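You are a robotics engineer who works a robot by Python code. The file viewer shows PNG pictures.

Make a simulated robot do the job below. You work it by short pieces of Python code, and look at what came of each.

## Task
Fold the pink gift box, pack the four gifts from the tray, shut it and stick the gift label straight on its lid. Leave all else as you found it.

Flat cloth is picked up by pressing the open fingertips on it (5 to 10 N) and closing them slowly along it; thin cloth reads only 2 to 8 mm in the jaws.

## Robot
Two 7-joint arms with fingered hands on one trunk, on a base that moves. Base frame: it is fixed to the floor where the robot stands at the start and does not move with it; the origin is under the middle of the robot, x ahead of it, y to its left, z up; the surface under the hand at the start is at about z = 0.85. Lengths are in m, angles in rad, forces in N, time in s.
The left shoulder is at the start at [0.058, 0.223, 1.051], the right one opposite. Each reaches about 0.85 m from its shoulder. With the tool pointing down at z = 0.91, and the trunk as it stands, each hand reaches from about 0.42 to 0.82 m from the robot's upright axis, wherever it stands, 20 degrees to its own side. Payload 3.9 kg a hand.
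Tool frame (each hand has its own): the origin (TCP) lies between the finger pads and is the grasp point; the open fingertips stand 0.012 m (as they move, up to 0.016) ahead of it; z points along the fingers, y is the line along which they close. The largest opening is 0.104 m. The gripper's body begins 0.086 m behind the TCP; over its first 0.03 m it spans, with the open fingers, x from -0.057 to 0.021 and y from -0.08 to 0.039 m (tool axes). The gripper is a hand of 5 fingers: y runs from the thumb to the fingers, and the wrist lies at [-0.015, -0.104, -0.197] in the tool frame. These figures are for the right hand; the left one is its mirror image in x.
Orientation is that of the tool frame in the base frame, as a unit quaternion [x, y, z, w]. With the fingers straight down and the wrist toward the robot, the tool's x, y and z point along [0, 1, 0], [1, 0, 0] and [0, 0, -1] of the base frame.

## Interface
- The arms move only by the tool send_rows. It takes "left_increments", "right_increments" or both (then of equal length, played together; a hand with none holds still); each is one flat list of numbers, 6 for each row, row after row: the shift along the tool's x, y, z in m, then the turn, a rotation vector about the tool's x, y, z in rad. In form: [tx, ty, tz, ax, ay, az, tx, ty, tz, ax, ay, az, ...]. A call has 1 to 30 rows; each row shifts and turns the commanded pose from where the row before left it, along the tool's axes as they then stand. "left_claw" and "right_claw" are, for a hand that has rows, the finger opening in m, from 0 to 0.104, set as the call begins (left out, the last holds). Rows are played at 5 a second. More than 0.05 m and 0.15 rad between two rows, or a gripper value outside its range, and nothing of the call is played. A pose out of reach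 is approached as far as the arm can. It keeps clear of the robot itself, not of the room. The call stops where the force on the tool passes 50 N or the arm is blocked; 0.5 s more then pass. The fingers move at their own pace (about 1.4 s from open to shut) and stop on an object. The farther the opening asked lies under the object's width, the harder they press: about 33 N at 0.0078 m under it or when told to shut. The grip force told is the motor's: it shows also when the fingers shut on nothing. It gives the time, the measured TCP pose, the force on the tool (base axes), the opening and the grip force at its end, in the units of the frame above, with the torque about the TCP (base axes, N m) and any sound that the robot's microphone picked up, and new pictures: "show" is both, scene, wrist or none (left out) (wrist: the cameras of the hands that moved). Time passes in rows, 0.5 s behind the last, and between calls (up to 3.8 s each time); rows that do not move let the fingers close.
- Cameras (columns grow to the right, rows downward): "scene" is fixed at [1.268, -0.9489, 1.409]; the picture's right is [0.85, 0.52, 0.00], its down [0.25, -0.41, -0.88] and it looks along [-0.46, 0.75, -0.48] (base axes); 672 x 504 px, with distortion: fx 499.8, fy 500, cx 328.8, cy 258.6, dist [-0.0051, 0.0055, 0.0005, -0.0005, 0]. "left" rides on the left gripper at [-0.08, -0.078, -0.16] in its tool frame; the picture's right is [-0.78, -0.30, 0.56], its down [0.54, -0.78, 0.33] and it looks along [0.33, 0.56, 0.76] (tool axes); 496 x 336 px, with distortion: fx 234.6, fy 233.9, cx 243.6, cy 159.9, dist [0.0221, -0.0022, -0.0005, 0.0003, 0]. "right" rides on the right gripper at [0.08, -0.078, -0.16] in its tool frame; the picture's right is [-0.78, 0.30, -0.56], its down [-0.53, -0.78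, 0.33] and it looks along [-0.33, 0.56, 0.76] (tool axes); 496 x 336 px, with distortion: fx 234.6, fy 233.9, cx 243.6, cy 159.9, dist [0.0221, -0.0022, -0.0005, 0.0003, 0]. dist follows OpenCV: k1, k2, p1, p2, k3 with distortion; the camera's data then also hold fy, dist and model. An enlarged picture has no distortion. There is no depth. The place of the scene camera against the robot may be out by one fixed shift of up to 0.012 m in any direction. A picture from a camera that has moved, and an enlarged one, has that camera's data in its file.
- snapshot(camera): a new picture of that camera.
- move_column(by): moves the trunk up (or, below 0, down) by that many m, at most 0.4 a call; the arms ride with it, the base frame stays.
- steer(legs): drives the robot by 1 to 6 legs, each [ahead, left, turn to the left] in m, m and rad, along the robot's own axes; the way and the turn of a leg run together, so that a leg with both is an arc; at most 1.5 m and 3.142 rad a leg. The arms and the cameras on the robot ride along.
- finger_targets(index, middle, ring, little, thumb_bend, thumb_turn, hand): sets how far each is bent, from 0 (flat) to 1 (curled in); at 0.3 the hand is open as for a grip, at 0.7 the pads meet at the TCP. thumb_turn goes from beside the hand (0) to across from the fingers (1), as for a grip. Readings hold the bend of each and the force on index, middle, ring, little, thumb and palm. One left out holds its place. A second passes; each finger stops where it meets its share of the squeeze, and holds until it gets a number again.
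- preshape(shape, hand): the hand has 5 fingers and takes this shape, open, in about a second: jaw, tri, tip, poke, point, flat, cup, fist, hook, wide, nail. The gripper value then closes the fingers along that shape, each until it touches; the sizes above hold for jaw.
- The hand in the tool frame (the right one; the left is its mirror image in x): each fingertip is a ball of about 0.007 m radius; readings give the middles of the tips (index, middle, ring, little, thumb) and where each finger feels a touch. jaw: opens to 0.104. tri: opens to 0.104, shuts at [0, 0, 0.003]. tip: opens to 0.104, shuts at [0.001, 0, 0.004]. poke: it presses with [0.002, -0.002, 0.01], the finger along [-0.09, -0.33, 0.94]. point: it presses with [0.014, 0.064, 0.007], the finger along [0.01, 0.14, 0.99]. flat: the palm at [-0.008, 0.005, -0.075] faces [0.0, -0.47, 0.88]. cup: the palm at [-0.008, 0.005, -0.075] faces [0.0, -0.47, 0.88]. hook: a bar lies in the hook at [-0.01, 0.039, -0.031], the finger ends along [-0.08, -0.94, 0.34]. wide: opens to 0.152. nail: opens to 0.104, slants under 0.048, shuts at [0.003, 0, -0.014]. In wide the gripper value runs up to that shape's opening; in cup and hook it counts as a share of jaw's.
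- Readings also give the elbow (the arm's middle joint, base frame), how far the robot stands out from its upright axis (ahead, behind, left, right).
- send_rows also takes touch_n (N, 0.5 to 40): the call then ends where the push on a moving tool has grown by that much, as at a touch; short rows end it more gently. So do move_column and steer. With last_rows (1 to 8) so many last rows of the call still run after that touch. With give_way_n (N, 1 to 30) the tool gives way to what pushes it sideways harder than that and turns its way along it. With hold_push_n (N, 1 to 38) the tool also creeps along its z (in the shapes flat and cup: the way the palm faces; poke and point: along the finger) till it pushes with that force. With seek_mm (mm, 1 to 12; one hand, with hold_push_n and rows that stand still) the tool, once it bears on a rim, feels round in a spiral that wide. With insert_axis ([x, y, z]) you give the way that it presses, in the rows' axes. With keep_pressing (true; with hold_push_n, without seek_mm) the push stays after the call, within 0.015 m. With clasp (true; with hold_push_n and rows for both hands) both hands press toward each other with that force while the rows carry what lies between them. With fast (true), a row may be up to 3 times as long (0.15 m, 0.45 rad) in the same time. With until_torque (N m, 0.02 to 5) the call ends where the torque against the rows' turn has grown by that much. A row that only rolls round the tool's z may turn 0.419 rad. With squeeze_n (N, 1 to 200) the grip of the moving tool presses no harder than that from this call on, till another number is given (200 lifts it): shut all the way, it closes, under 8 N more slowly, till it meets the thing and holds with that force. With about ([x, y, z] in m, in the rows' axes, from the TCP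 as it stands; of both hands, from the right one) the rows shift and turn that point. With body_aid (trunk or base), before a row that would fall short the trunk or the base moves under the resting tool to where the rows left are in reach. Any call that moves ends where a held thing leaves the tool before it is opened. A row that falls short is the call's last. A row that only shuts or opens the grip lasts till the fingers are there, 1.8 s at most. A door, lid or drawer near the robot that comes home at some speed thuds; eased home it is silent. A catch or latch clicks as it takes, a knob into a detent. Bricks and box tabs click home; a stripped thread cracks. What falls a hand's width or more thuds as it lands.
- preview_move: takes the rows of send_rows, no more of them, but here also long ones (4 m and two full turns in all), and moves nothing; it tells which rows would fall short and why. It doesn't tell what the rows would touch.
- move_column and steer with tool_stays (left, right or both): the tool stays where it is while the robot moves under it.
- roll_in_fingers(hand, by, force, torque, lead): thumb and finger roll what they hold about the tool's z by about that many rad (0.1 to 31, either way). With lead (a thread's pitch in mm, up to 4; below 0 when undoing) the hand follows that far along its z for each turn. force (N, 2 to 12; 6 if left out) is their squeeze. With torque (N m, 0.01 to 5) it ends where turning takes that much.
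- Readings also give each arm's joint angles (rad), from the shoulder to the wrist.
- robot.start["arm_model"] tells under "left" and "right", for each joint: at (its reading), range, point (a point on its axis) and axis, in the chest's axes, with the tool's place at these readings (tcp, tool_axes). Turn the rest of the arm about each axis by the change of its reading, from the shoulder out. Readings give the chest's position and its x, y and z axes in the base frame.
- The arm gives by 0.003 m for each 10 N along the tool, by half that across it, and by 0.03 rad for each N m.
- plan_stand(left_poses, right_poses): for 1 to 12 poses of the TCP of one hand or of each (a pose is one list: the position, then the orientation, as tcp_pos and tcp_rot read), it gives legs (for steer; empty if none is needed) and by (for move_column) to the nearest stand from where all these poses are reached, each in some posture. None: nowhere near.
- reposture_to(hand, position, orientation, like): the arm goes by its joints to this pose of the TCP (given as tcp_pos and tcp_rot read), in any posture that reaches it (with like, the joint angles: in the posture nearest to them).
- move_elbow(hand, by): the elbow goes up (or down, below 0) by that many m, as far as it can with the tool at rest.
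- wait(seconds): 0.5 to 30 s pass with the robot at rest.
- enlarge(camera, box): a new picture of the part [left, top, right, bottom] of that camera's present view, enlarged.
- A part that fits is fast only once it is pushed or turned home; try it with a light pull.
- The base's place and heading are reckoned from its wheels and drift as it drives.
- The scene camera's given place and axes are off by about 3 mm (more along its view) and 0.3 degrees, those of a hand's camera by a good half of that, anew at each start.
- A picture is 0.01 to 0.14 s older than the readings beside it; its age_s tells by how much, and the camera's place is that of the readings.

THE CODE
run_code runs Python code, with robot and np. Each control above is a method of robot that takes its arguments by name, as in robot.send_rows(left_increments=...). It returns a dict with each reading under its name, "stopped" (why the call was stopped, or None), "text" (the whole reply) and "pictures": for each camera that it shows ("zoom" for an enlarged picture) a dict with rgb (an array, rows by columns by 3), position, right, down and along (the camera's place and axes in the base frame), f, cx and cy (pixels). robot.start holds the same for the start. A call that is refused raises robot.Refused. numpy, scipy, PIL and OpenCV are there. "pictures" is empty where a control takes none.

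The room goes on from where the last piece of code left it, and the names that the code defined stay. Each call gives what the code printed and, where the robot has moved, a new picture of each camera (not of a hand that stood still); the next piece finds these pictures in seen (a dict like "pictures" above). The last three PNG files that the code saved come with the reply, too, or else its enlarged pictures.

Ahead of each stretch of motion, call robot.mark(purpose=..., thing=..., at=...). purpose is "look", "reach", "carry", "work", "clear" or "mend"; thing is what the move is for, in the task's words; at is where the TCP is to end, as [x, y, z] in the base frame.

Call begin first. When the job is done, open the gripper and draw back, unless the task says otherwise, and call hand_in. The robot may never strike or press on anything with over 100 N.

Request:
begin()

```text
The code runs in /workdir/runs/start0.
t: 0.0
left_tcp_pos: [0.4711, 0.196, 1.1175]
left_tcp_rot: [0.707, 0.707, -0.001, -0.001]
left_contact_force: [0.4, 0.9, -0.6]
left_wrist_torque: [0.0, 0.01, 0.03]
left_grip_width: 0.1039
left_grasp_force: 0.1
left_shape: jaw
left_bend: [0.3, 0.3, 0.3, 0.3, 0.3, 0.97]
left_finger forces: [0.1, 0.0, 0.0, 0.0, 0.0, 0.0]
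left_fingertips: [[-0.0063, 0.0577, 0.0036], [0.0106, 0.0591, 0.0047], [0.0286, 0.0596, -0.0003], [0.0424, 0.0566, -0.019], [-0.0006, -0.0594, 0.002]]
left_joint angles: [1.946, 0.731, -0.89, 1.874, 1.351, -2.012, 0.981]
left_elbow: [0.3032, 0.4294, 1.1166]
right_tcp_pos: [0.5353, -0.3071, 1.1238]
right_tcp_rot: [0.707, 0.707, 0.0, -0.001]
right_contact_force: [-0.9, 0.1, 0.5]
right_wrist_torque: [0.02, 0.0, 0.04]
right_grip_width: 0.1037
right_grasp_force: 0.0
right_shape: jaw
right_bend: [0.3, 0.3, 0.3, 0.3, 0.3, 0.97]
right_finger forces: [0.0, 0.1, 0.0, 0.1, 0.0, 0.0]
right_fingertips: [[0.0055, 0.0577, 0.0031], [-0.0112, 0.0599, 0.0037], [-0.028, 0.058, 0.0003], [-0.0423, 0.0572, -0.0189], [0.0, -0.0587, 0.0018]]
right_joint angles: [1.89, 0.855, -0.848, 1.592, -1.897, 1.895, -2.576]
right_elbow: [0.2802, -0.4595, 1.0989]
trunk travel left (down, up): [-0.175, 0.216]
robot x, y, heading: [-0.0014, -0.0004, -0.001]
stands out: [0.61, 0.423, 0.509, 0.54]
chest position: [0.0208, -0.0002, 1.0562]
chest axes: [[0.9857, 0.0001, -0.1685], [0.0, 1.0, 0.0004], [0.1685, -0.0004, 0.9857]]
at 0 s; pictures: scene, right, left
```

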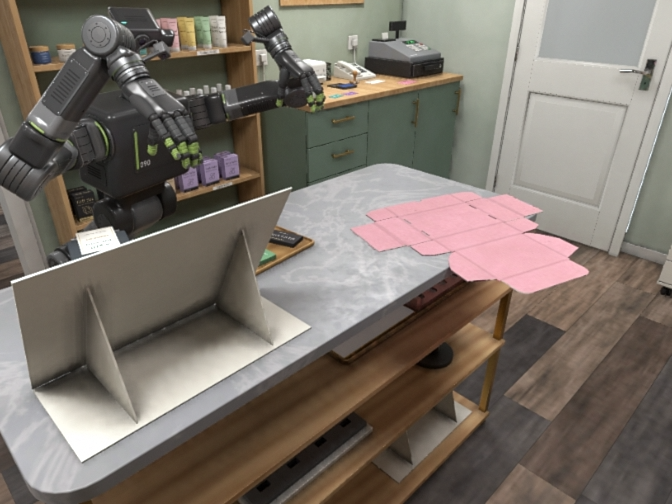

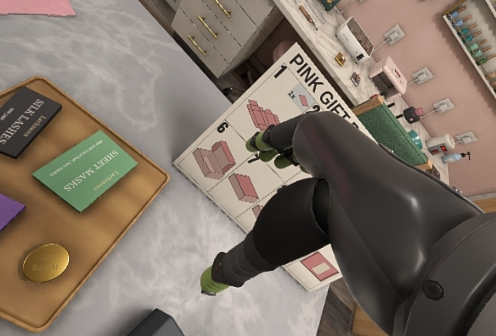

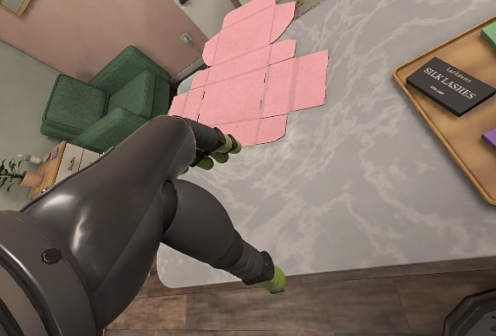

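```python
import json, os
print(robot.start.keys())
for k,v in robot.start['pictures'].items():
    print(k, {a:b for a,b in v.items() if a!='rgb'})
print(robot.start['arm_model'])
print(os.getcwd(), os.listdir('.'))
r=robot.enlarge(camera='scene', box=[340,170,610,310])
r2=robot.enlarge(camera='right', box=[165,30,375,300])
r3=robot.enlarge(camera='left', box=[150,0,350,160])
print(r['pictures']['zoom']['rgb'].shape, {a:b for a,b in r['pictures']['zoom'].items() if a!='rgb'})
```

```text
dict_keys(['stopped', 'text', 't', 'left_tcp_pos', 'left_tcp_rot', 'left_contact_force', 'left_wrist_torque', 'left_grip_width', 'left_grasp_force', 'left_shape', 'left_bend', 'left_finger forces', 'left_fingertips', 'left_joint angles', 'left_elbow', 'right_tcp_pos', 'right_tcp_rot', 'right_contact_force', 'right_wrist_torque', 'right_grip_width', 'right_grasp_force', 'right_shape', 'right_bend', 'right_finger forces', 'right_fingertips', 'right_joint angles', 'right_elbow', 'trunk travel left (down, up)', 'robot x, y, heading', 'stands out', 'chest position', 'chest axes', 'pictures', 'arm_model'])
scene {'position': array([ 1.268 , -0.9489,  1.409 ]), 'right': array([0.8549, 0.5189, 0.    ]), 'down': array([ 0.2484, -0.4093, -0.8779]), 'along': array([-0.4555,  0.7505, -0.4788]), 'f': 499.8, 'cx': 328.8, 'cy': 258.6, 'fy': 500.0, 'dist': array([-0.0051,  0.0055,  0.0005, -0.0005,  0.    ]), 'model': 'radial', 'age_s': 0.105}
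right {'position': array([ 0.4561, -0.227 ,  1.2838]), 'right': array([ 0.2975, -0.7762,  0.5559]), 'down': array([-0.7776, -0.5347, -0.3307]), 'along': array([ 0.5539, -0.3339, -0.7626]), 'f': 234.6, 'cx': 243.6, 'cy': 159.9, 'fy': 233.9, 'dist': array([ 0.0221, -0.0022, -0.0005,  0.0003,  0.    ]), 'model': 'radial', 'age_s': 0.095}
left {'position': array([0.3909, 0.1173, 1.2799]), 'right': array([-0.2969, -0.7758, -0.5567]), 'down': array([-0.7777,  0.5348, -0.3304]), 'along': array([ 0.5541,  0.3348, -0.7621]), 'f': 234.6, 'cx': 243.6, 'cy': 159.9, 'fy': 233.9, 'dist': array([ 0.0221, -0.0022, -0.0005,  0.0003,  0.    ]), 'model': 'radial', 'age_s': 0.116}
{'left': {'at': [1.94569, 0.73129, -0.89064, 1.87379, 1.35019, -2.01184, 0.98088], 'range': [[-1.15192, 2.96706], [-0.40143, 2.56563], [-2.56563, 2.56563], [0.03491, 2.51327], [-2.86234, 2.86234], [-2.00713, 2.00713], [-3.00197, 3.00197]], 'point': [[0.0378, 0.154, 0.0003], [0.0378, 0.2235, 0.0003], [0.1058, 0.2891, 0.0272], [0.2696, 0.4307, 0.1055], [0.2875, 0.3673, 0.1791], [0.2943, 0.2128, 0.3146], [0.3344, 0.2127, 0.2769]], 'axis': [[-0.0001, -1.0, 0.0004], [-0.3681, 0.0004, 0.9298], [-0.6921, -0.6678, -0.2737], [0.6766, -0.4684, -0.5681], [-0.0333, 0.7513, -0.6591], [-0.5697, -0.5561, -0.6052], [-0.7284, 0.0006, 0.6851]], 'slides': [False, False, False, False, False, False, False], 'tcp': [0.4307, 0.1976, 0.1379], 'tool_axes': [[0.0006, 1.0, -0.0003], [0.9855, -0.0005, 0.1694], [0.1694, -0.0004, -0.9855]]}, 'right': {'at': [1.89089, 0.85539, -0.84893, 1.59104, -1.89752, 1.8963, -2.57663], 'range': [[-1.15192, 2.96706], [-0.40143, 2.56563], [-2.56563, 2.56563], [0.03491, 2.51327], [-2.86234, 2.86234], [-2.00713, 2.00713], [-3.00197, 3.00197]], 'point': [[0.0378, -0.1531, 0.0004], [0.0378, -0.2226, 0.0004], [0.0989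, -0.2968, 0.0209], [0.2481, -0.4601, 0.0847], [0.2913, -0.4258, 0.1667], [0.3562, -0.3214, 0.3316], [0.3962, -0.3214, 0.2938]], 'axis': [[-0.0001, -1.0, 0.0004], [0.3165, -0.0004, -0.9486], [0.6221, -0.7548, 0.2079], [-0.7107, -0.4331, 0.5543], [0.3157, 0.5078, 0.8016], [-0.3672, 0.8443, -0.3902], [0.728, -0.0002, -0.6856]], 'slides': [False, False, False, False, False, False, False], 'tcp': [0.4924, -0.3065, 0.1548], 'tool_axes': [[-0.0002, 1.0, -0.0005], [0.9856, 0.0003, 0.1688], [0.1688, -0.0005, -0.9856]]}}
/workdir/runs/start0 ['now.json', '.link', '.new', '.mark', '.shown', 'printed.txt', 'pics']
(506, 672, 3) {'position': array([ 1.268 , -0.9489,  1.409 ]), 'right': array([0.8549, 0.5189, 0.    ]), 'down': array([ 0.2484, -0.4093, -0.8779]), 'along': array([-0.4555,  0.7505, -0.4788]), 'f': 1241.0, 'cx': -28.0, 'cy': 299.3, 'age_s': 0.105}
at 0 s; pictures: 002_zoom.png, 003_zoom.png, 004_zoom.png
```

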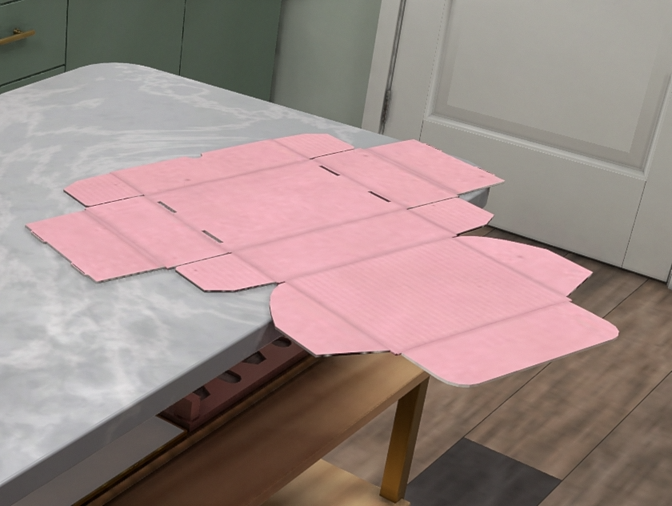

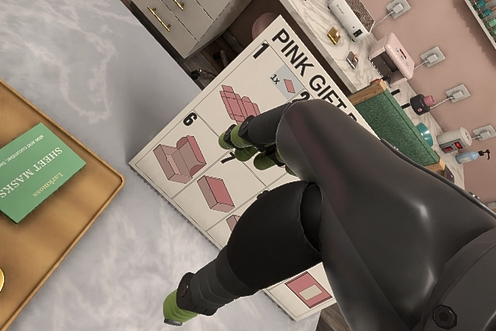

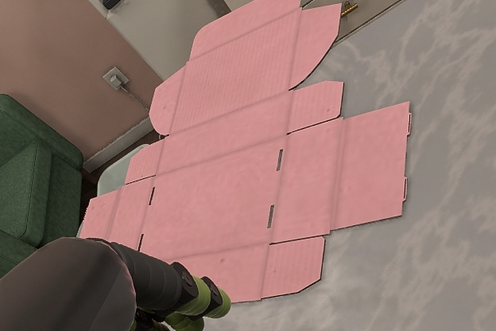

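```python
r=robot.enlarge(camera='scene', box=[50,200,150,280])
r2=robot.enlarge(camera='right', box=[0,60,200,336])
r3=robot.enlarge(camera='right', box=[170,40,310,210])
```

```text
at 0 s; pictures: 005_zoom.png, 006_zoom.png, 007_zoom.png
```

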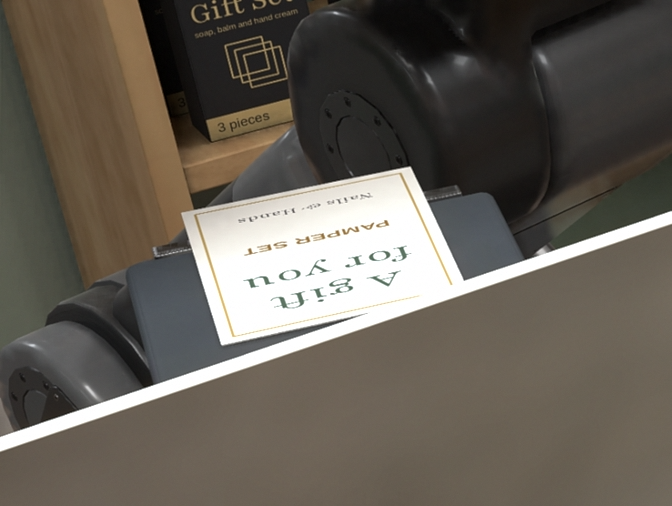

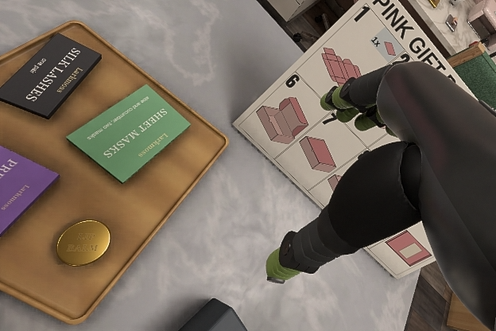

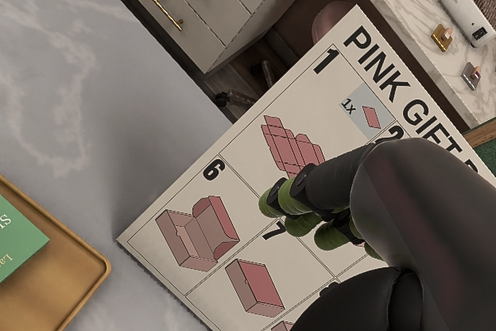

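```python
r=robot.enlarge(camera='scene', box=[230,200,330,290])
r2=robot.enlarge(camera='right', box=[270,220,360,310])
r3=robot.enlarge(camera='right', box=[90,270,220,336])
print(os.listdir('pics'))
```

```text
['001_scene.png', '001_right.png', '007_zoom.json', '004_zoom.png', '008_zoom.png', '000_scene.png', '003_zoom.json', '005_zoom.png', '000_left.json', '001_right.json', '000_left.png', '002_zoom.json', '000_scene.json', '007_zoom.png', '010_zoom.json', '008_zoom.json', '009_zoom.png', '000_right.png', '001_left.png', '001_left.json', '006_zoom.json', '006_zoom.png', '004_zoom.json', '010_zoom.png', '003_zoom.png', '009_zoom.json', '002_zoom.png', '005_zoom.json', '001_scene.json', '000_right.json']
at 0 s; pictures: 008_zoom.png, 009_zoom.png, 010_zoom.png
```

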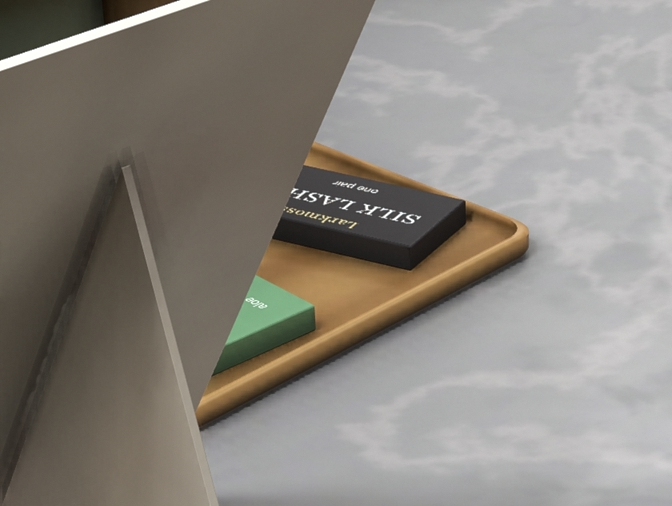

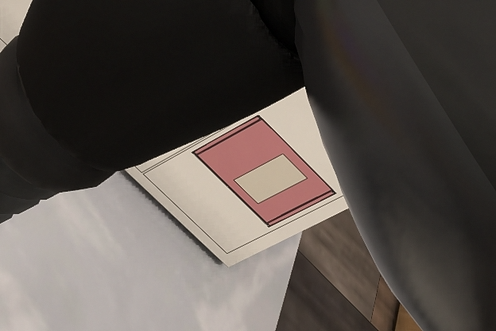

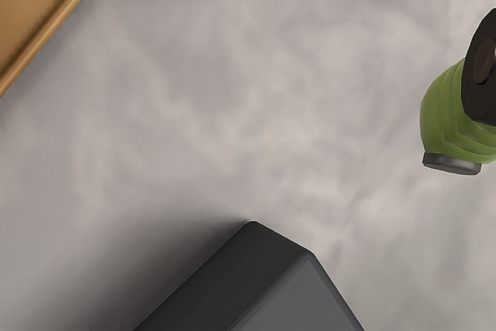

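```python
import cv2, numpy as np
from PIL import Image
from scipy.spatial.transform import Rotation as Rot
np.set_printoptions(precision=4, suppress=True, linewidth=160)
def camR(p): 
    R=np.array([p['right'],p['down'],p['along']],float)
    u,s,vt=np.linalg.svd(R); return u@vt
def camK(p): return np.array([[p['f'],0,p['cx']],[0,p.get('fy',p['f']),p['cy']],[0,0,1]],float)
def camD(p): return np.array(p.get('dist',np.zeros(5)),float)
def proj(p,X):
    X=np.atleast_2d(np.array(X,float))
    Xc=(X-np.array(p['position']))@camR(p).T
    z=np.maximum(Xc[:,2],1e-6)
    x=Xc[:,0]/z;y=Xc[:,1]/z
    k1,k2,p1,p2,k3=camD(p); r2=x*x+y*y
    bad=(r2>4)|(Xc[:,2]<=0.01)
    r2=np.minimum(r2,4)
    d=1+k1*r2+k2*r2**2+k3*r2**3
    xd=x*d+2*p1*x*y+p2*(r2+2*x*x); yd=y*d+p1*(r2+2*y*y)+2*p2*x*y
    K=camK(p)
    out=np.stack([K[0,0]*xd+K[0,2],K[1,1]*yd+K[1,2]],1)
    out[bad]=-1e4
    return out
def ray(p,uv):
    uv=np.array(uv,float).reshape(-1,1,2)
    n=cv2.undistortPoints(uv,camK(p),camD(p)).reshape(-1,2)
    d=np.c_[n,np.ones(len(n))]@camR(p)
    return d/np.linalg.norm(d,axis=1,keepdims=True)
def onz(p,uv,z):
    d=ray(p,uv); o=np.array(p['position'])
    return o+d*((z-o[2])/d[:,2])[:,None]
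def onplane(p,uv,P0,n):
    d=ray(p,uv); o=np.array(p['position']); n=np.array(n,float)
    return o+d*(((np.array(P0)-o)@n)/(d@n))[:,None]
def tri(*obs):
    A=np.zeros((3,3));b=np.zeros(3)
    for p,uv in obs:
        d=ray(p,uv)[0];M=np.eye(3)-np.outer(d,d);A+=M;b+=M@np.array(p['position'])
    X=np.linalg.solve(A,b)
    res=[np.linalg.norm(np.cross(X-np.array(p['position']),ray(p,uv)[0])) for p,uv in obs]
    return X,np.array(res)
def topview(p,x0,x1,y0,y1,z,res=0.001,grid=0.05):
    # image up = +x, image right = -y
    xs=np.arange(x1,x0,-res); ys=np.arange(y1,y0,-res)
    Y,X=np.meshgrid(ys,xs)
    P=np.stack([X.ravel(),Y.ravel(),np.full(X.size,z)],1)
    uv=proj(p,P).astype(np.float32)
    im=cv2.remap(np.ascontiguousarray(p['rgb']),uv[:,0].reshape(X.shape),uv[:,1].reshape(X.shape),cv2.INTER_CUBIC)
    if grid:
        im=im.copy()
        for gx in np.arange(np.ceil(x0/grid)*grid,x1,grid):
            r=int(round((x1-gx)/res)); cv2.line(im,(0,r),(12,r),(0,0,255),1); cv2.putText(im,'%.2f'%gx,(14,r+4),0,0.35,(0,0,255),1)
        for gy in np.arange(np.ceil(y0/grid)*grid,y1,grid):
            c=int(round((y1-gy)/res)); cv2.line(im,(c,0),(c,12),(0,0,255),1); cv2.putText(im,'%.2f'%gy,(c-14,24),0,0.35,(0,0,255),1)
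        for gx in np.arange(np.ceil(x0/grid)*grid,x1,grid):
            for gy in np.arange(np.ceil(y0/grid)*grid,y1,grid):
                cv2.circle(im,(int(round((y1-gy)/res)),int(round((x1-gx)/res))),1,(0,0,255),-1)
    return im
def save(im,name): Image.fromarray(im).save(name)
def loadpic(n):
    j=json.load(open('pics/%s.json'%n)); j['rgb']=np.array(Image.open('pics/%s.png'%n).convert('RGB')); return j
print(open('pics/002_zoom.json').read())
S0=robot.start['pictures']
save(topview(S0['scene'],0.2,1.1,-0.9,0.7,0.85,0.0014,0.1),'a.png')
save(topview(S0['left'],0.2,1.1,-0.4,0.7,0.85,0.001,0.1),'b.png')
save(topview(S0['right'],0.2,1.1,-0.9,0.2,0.85,0.001,0.1),'c.png')
```

```text
{"position": [1.268, -0.9489, 1.409], "right": [0.8549, 0.5189, 0.0], "down": [0.2484, -0.4093, -0.8779], "along": [-0.4555, 0.7505, -0.4788], "f": 1241.0, "cx": -28.0, "cy": 299.3, "age_s": 0.105}
at 0 s; pictures: a.png, b.png, c.png
```

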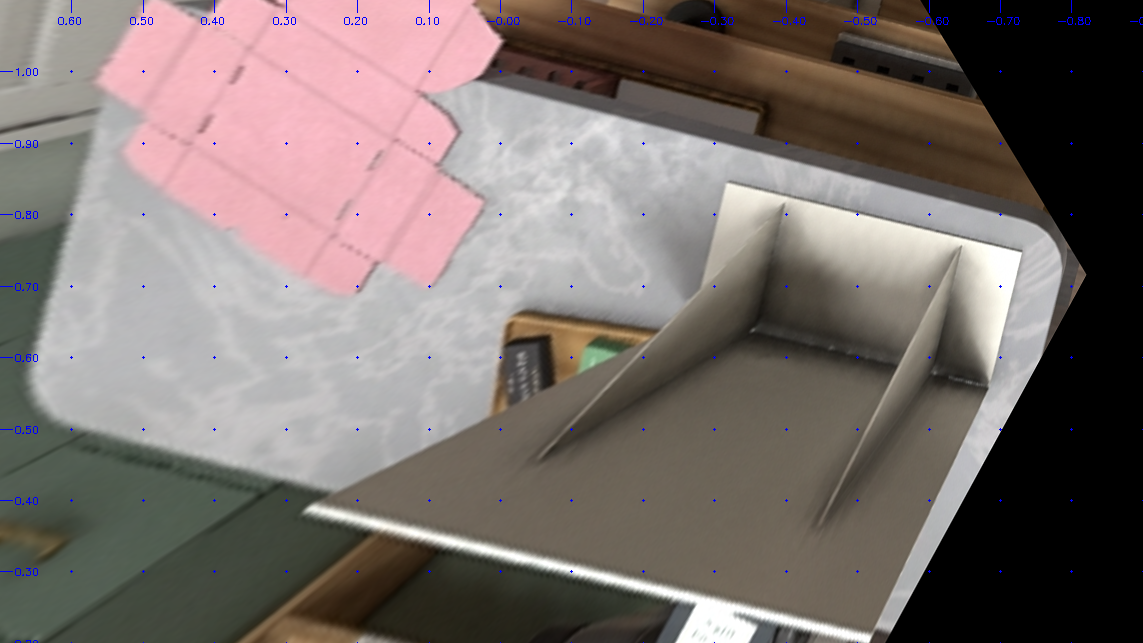

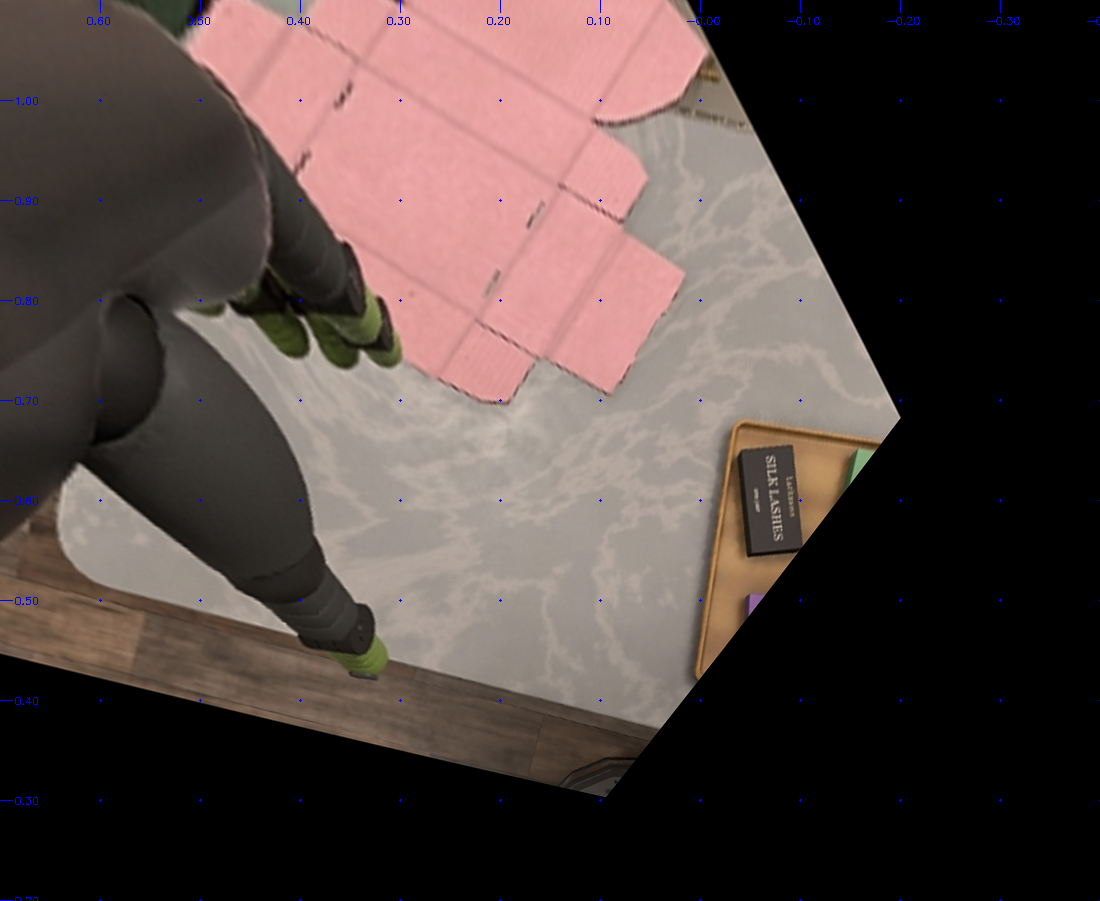

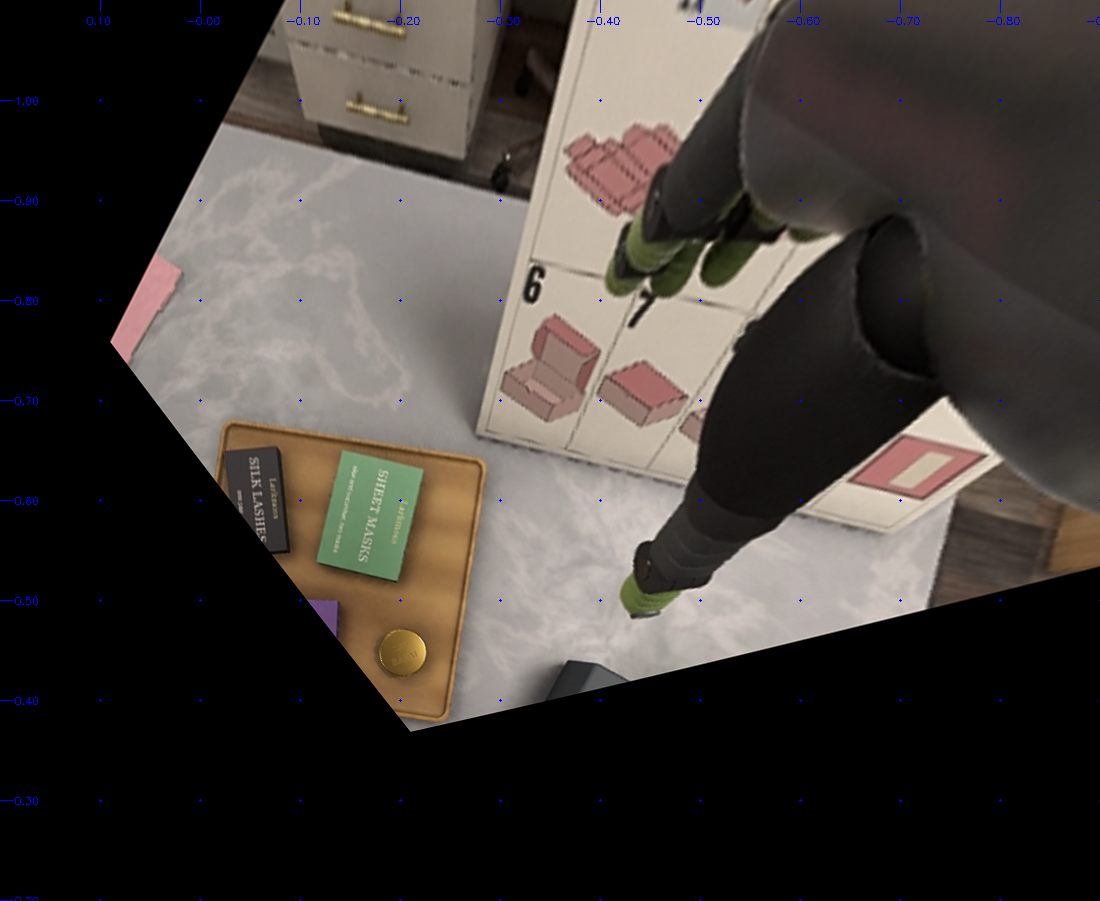

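```python
def zoom(cam,box):
    return robot.enlarge(camera=cam,box=box)['pictures']['zoom']
Z1=zoom('scene',[345,190,457,274]); Z2=zoom('scene',[440,175,552,259]); Z3=zoom('scene',[440,210,600,310])
```

```text
at 0 s; pictures: 011_zoom.png, 012_zoom.png, 013_zoom.png
```

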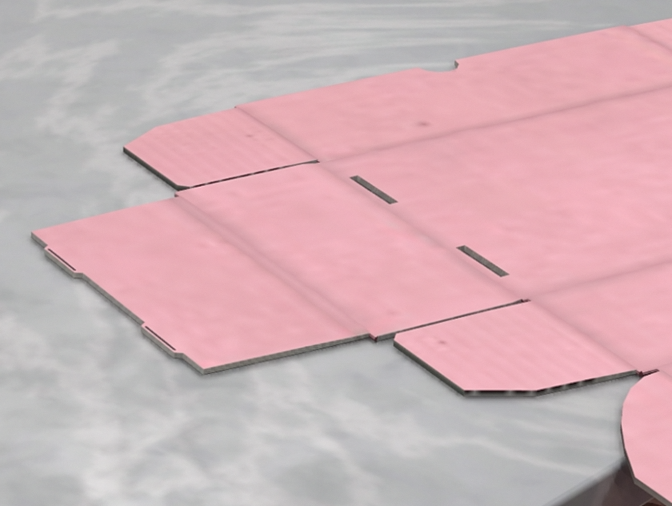

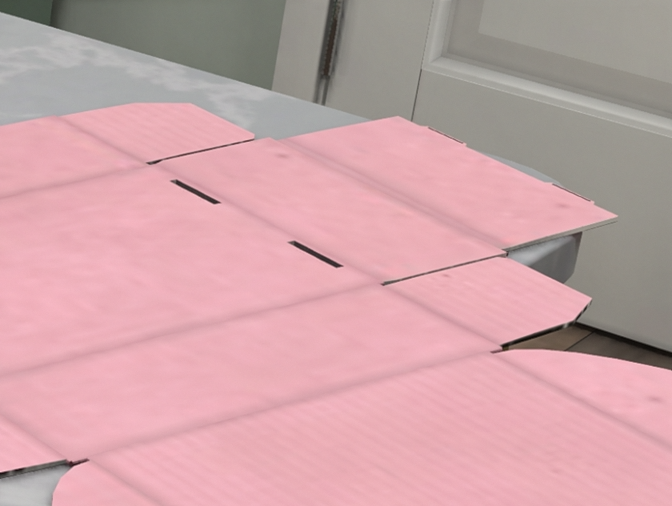

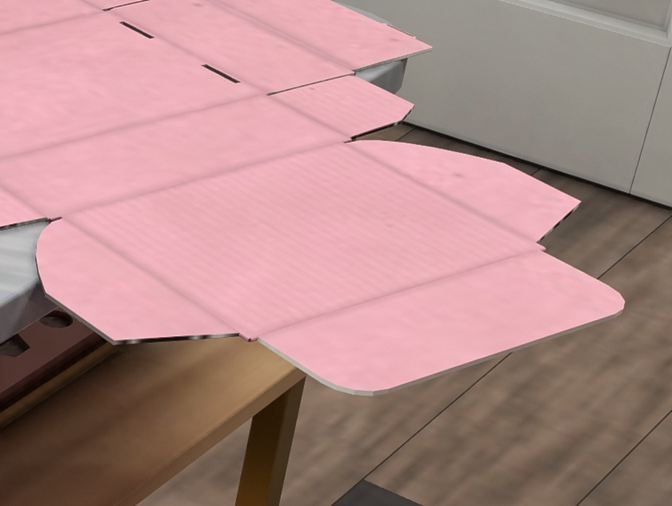

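```python
L1=zoom('left',[235,35,340,150]); L2=zoom('left',[195,0,310,80]); L3=zoom('left',[160,55,260,140])
```

```text
at 0 s; pictures: 014_zoom.png, 015_zoom.png, 016_zoom.png
```

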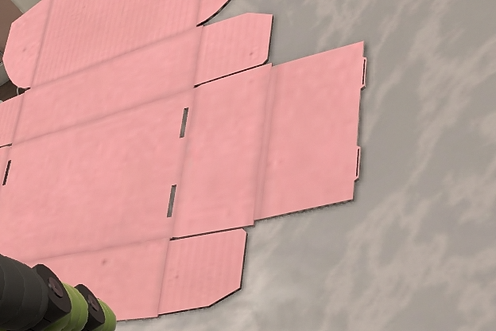

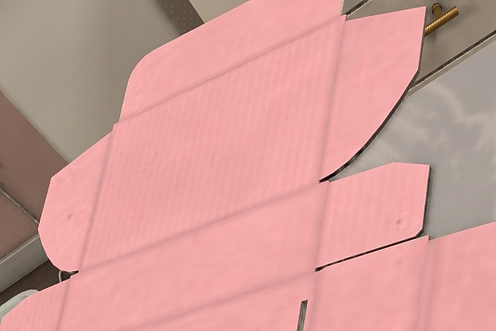

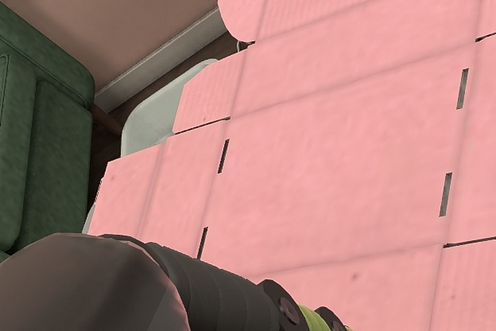

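```python
pairs={
'innerR front corner':((Z1,(31,233)),(L1,(353.5,199))),
'innerR back corner':((Z1,(203,369)),(L1,(363,41))),
'slotR front':((Z1,(373,189.5)),(L1,(171.5,201))),
'slotR back':((Z1,(483,261)),(L1,(184,122.5))),
'base FR':((Z1,(318,161)),(L1,(170,238.5))),
'base BR':((Z1,(527,300)),(L1,(194,86))),
'earFR chamfer out':((Z1,(123,148)),(L1,(240,288))),
'earBR':((Z1,(464,391)),(L1,(272,14))),
'slotL front':((Z2,(195,191.5)),(L3,(203,243))),
'slotL back':((Z2,(316,254)),(L3,(223.5,156))),
'base BL':((Z2,(383,283)),(L3,(230,118))),
'innerL back':((Z2,(618,215)),(L3,(107,162))),
'dustR tip':((Z3,(112,341)),(L2,(425,7))),
'dustL tip':((Z3,(580,201)),(L2,(51,177))),
}
for k,v in pairs.items():
    X,res=tri(*v); print(k,X,res, onz(*v[0],0.853)[0], onz(*v[1],0.853)[0])
```

```text
innerR front corner [0.7021 0.0899 0.8532] [0.0006 0.0006] [0.702  0.0911 0.853 ] [0.7015 0.0895 0.853 ]
innerR back corner [0.8224 0.0153 0.853 ] [0.0002 0.0002] [0.8224 0.0155 0.853 ] [0.8222 0.0152 0.853 ]
slotR front [0.8114 0.2079 0.8535] [0.001 0.001] [0.811  0.2108 0.853 ] [0.8107 0.2073 0.853 ]
slotR back [0.8807 0.1649 0.853 ] [0.001 0.001] [0.8808 0.1668 0.853 ] [0.8794 0.1643 0.853 ]
base FR [0.7773 0.2238 0.8536] [0.001 0.001] [0.7767 0.227  0.853 ] [0.7767 0.2233 0.853 ]
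base BR [0.9103 0.1403 0.8529] [0.0005 0.0005] [0.9104 0.141  0.853 ] [0.9094 0.14   0.853 ]
earFR chamfer out [0.6937 0.192  0.8533] [0.0008 0.0008] [0.6935 0.1938 0.853 ] [0.6932 0.1915 0.853 ]
earBR [0.9181 0.0521 0.8527] [0.0003 0.0003] [0.9183 0.052  0.853 ] [0.9173 0.052  0.853 ]
slotL front [0.9313 0.3962 0.8538] [0.0019 0.0019] [0.9307 0.4026 0.853 ] [0.9295 0.3949 0.853 ]
slotL back [1.0002 0.3551 0.8527] [0.0018 0.0018] [1.0004 0.3586 0.853 ] [0.9971 0.3534 0.853 ]
base BL [1.0344 0.3386 0.8524] [0.002 0.002] [1.0348 0.342  0.853 ] [1.0303 0.3366 0.853 ]
innerL back [1.1095 0.4732 0.8531] [0.0017 0.0017] [1.1097 0.4779 0.853 ] [1.1067 0.4715 0.853 ]
dustR tip [ 1.044  -0.007   0.8516] [0.0001 0.0001] [ 1.0445 -0.0094  0.853 ] [ 1.042  -0.0066  0.853 ]
dustL tip [1.2266 0.2831 0.8521] [0.0013 0.0013] [1.2271 0.2841 0.853 ] [1.2223 0.2818 0.853 ]
at 0 s; pictures: none, as the robot has not moved
```

```python
def planeview(p,O,ex,ey,a0,a1,b0,b1,res=0.0005,grid=0.02,lab=True):
    # image right = ex (a), image up = ey (b)
    aa=np.arange(a0,a1,res); bb=np.arange(b1,b0,-res)
    A,B=np.meshgrid(aa,bb)
    P=np.array(O)[None]+A.ravel()[:,None]*np.array(ex)[None]+B.ravel()[:,None]*np.array(ey)[None]
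    uv=proj(p,P).astype(np.float32)
    im=cv2.remap(np.ascontiguousarray(p['rgb']),uv[:,0].reshape(A.shape),uv[:,1].reshape(A.shape),cv2.INTER_CUBIC)
    if grid: im=drawgrid(im,a0,a1,b0,b1,res,grid)
    return im
def drawgrid(im,a0,a1,b0,b1,res,grid):
    im=im.copy()
    ga=np.arange(np.ceil(a0/grid)*grid,a1,grid); gb=np.arange(np.ceil(b0/grid)*grid,b1,grid)
    for g in gb:
        r=int(round((b1-g)/res)); cv2.putText(im,'%d'%round(g*1000),(2,r+4),0,0.35,(0,0,255),1)
    for g in ga:
        c=int(round((g-a0)/res)); cv2.putText(im,'%d'%round(g*1000),(c-12,12),0,0.35,(0,0,255),1)
    for g in gb:
        for h in ga:
            cv2.circle(im,(int(round((h-a0)/res)),int(round((b1-g)/res))),1,(0,0,255),-1)
    return im
th=np.radians(-32.1); eu=np.array([np.cos(th),np.sin(th),0]); er=np.array([np.sin(th),-np.cos(th),0])
O=np.array([0.9058,0.2832,0.853])
ims=[planeview(p,O,er,eu,-0.30,0.30,-0.17,0.40,0.0005,0) for p in (Z3,Z2,Z1)]
m=planeview(S0['scene'],O,er,eu,-0.30,0.30,-0.17,0.40,0.0005,0)
for im in ims:
    k=cv2.erode((im.sum(2)>0).astype(np.uint8),np.ones((9,9)))>0
    m[k]=im[k]
save(drawgrid(m,-0.30,0.30,-0.17,0.40,0.0005,0.02),'a.png')
ims=[planeview(p,O,er,eu,-0.30,0.30,-0.17,0.40,0.0005,0) for p in (L3,L2,L1)]
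m=planeview(S0['left'],O,er,eu,-0.30,0.30,-0.17,0.40,0.0005,0)
for im in ims:
    k=cv2.erode((im.sum(2)>0).astype(np.uint8),np.ones((9,9)))>0
    m[k]=im[k]
save(drawgrid(m,-0.30,0.30,-0.17,0.40,0.0005,0.02),'b.png')
```

```text
at 0 s; pictures: a.png, b.png
```

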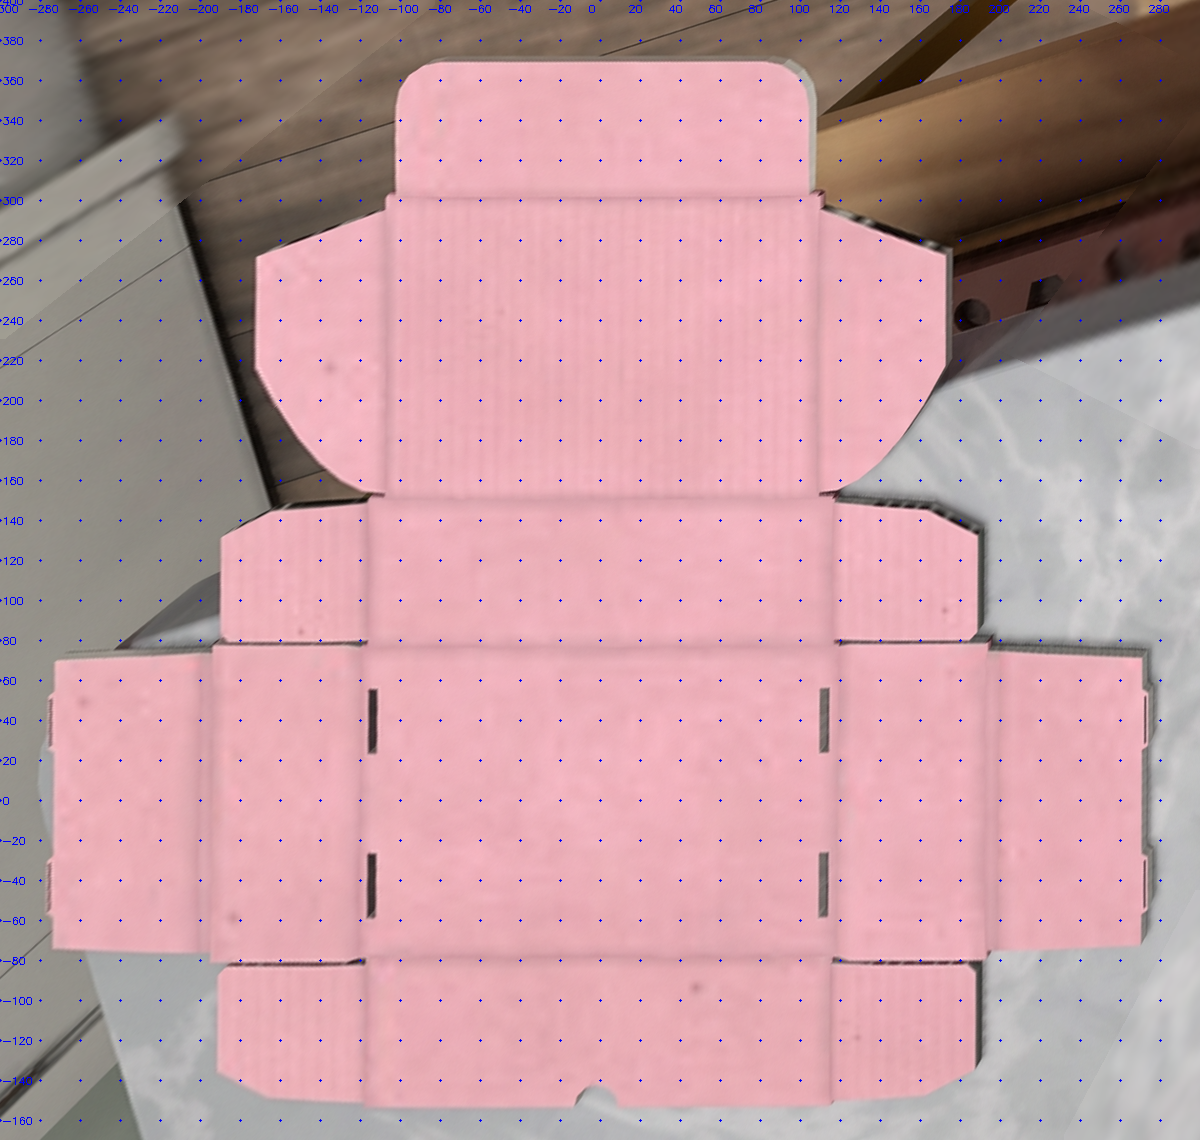

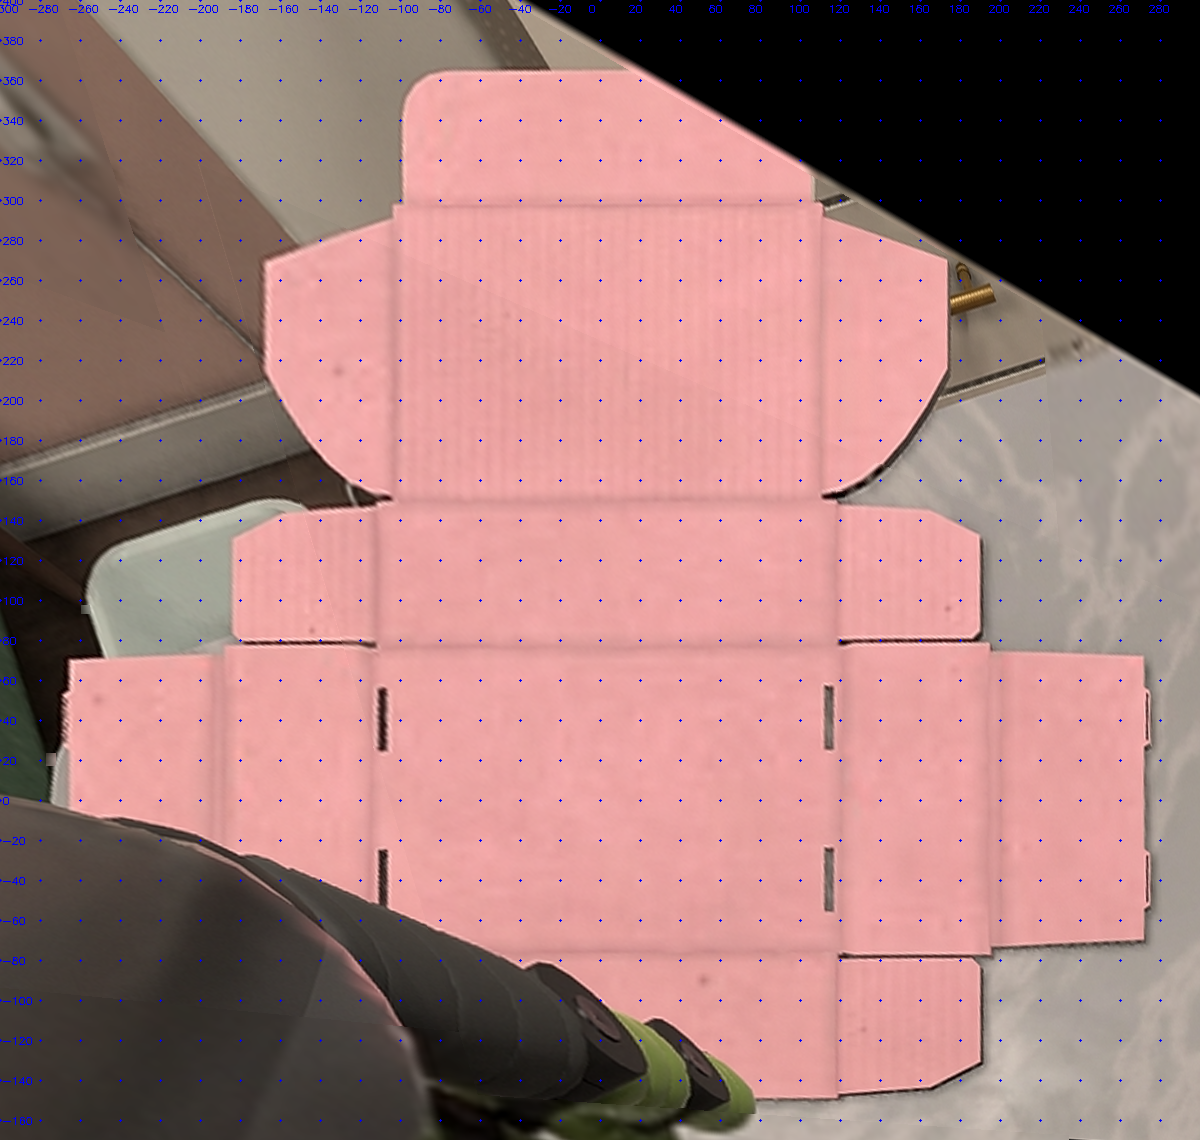

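```python
print(tri((S0['scene'],(291,188)),(S0['right'],(297,42))))
print(onz(S0['right'],[(173,164),(307,293)],0.85))
print(onz(S0['scene'],[(33,388),(83,460),(310,326)],0.853))
print(ray(S0['scene'],[(97,240)]))
for z in (0.9,0.95,1.0): print(z,onz(S0['scene'],[(77,234),(112,227),(83,255),(119,246)],z))
print(onz(S0['left'],[(480,310),(495,290),(460,330)],0.25))
print(robot.start['text'])
import inspect
print([m for m in dir(robot) if not m.startswith('_')])
Hh=zoom('scene',[140,100,220,175]); Hl=zoom('left',[180,105,260,180]); Ht=zoom('left',[235,245,305,305])
```

```text
(array([ 0.8103, -0.3129,  1.1171]), array([0.0016, 0.0016]))
[[ 0.6652 -0.2781  0.85  ]
 [ 0.5615 -0.6844  0.85  ]]
[[ 0.5613 -0.683   0.853 ]
 [ 0.7497 -0.7281  0.853 ]
 [ 0.8451 -0.3196  0.853 ]]
[[-0.7809  0.4761 -0.4044]]
0.9 [[ 0.2177 -0.3537  0.9   ]
 [ 0.2551 -0.2858  0.9   ]
 [ 0.3221 -0.412   0.9   ]
 [ 0.3531 -0.3435  0.9   ]]
0.95 [[ 0.3209 -0.4121  0.95  ]
 [ 0.3546 -0.351   0.95  ]
 [ 0.415  -0.4647  0.95  ]
 [ 0.443  -0.403   0.95  ]]
1.0 [[ 0.4241 -0.4706  1.    ]
 [ 0.4541 -0.4161  1.    ]
 [ 0.5079 -0.5175  1.    ]
 [ 0.5328 -0.4625  1.    ]]
[[ 0.2384  0.0548  0.25  ]
 [ 0.2707 -0.0076  0.25  ]
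 [ 0.2085  0.1288  0.25  ]]
t: 0.0
left_tcp_pos: [0.4711, 0.196, 1.1175]
left_tcp_rot: [0.707, 0.707, -0.001, -0.001]
left_contact_force: [0.4, 0.9, -0.6]
left_wrist_torque: [0.0, 0.01, 0.03]
left_grip_width: 0.1039
left_grasp_force: 0.1
left_shape: jaw
left_bend: [0.3, 0.3, 0.3, 0.3, 0.3, 0.97]
left_finger forces: [0.1, 0.0, 0.0, 0.0, 0.0, 0.0]
left_fingertips: [[-0.0063, 0.0577, 0.0036], [0.0106, 0.0591, 0.0047], [0.0286, 0.0596, -0.0003], [0.0424, 0.0566, -0.019], [-0.0006, -0.0594, 0.002]]
left_joint angles: [1.946, 0.731, -0.89, 1.874, 1.351, -2.012, 0.981]
left_elbow: [0.3032, 0.4294, 1.1166]
right_tcp_pos: [0.5353, -0.3071, 1.1238]
right_tcp_rot: [0.707, 0.707, 0.0, -0.001]
right_contact_force: [-0.9, 0.1, 0.5]
right_wrist_torque: [0.02, 0.0, 0.04]
right_grip_width: 0.1037
right_grasp_force: 0.0
right_shape: jaw
right_bend: [0.3, 0.3, 0.3, 0.3, 0.3, 0.97]
right_finger forces: [0.0, 0.1, 0.0, 0.1, 0.0, 0.0]
right_fingertips: [[0.0055, 0.0577, 0.0031], [-0.0112, 0.0599, 0.0037], [-0.028, 0.058, 0.0003], [-0.0423, 0.0572, -0.0189], [0.0, -0.0587, 0.0018]]
right_joint angles: [1.89, 0.855, -0.848, 1.592, -1.897, 1.895, -2.576]
right_elbow: [0.2802, -0.4595, 1.0989]
trunk travel left (down, up): [-0.175, 0.216]
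robot x, y, heading: [-0.0014, -0.0004, -0.001]
stands out: [0.61, 0.423, 0.509, 0.54]
chest position: [0.0208, -0.0002, 1.0562]
chest axes: [[0.9857, 0.0001, -0.1685], [0.0, 1.0, 0.0004], [0.1685, -0.0004, 0.9857]]
['Refused', 'start']
at 0 s; pictures: 017_zoom.png, 018_zoom.png, 019_zoom.png
```

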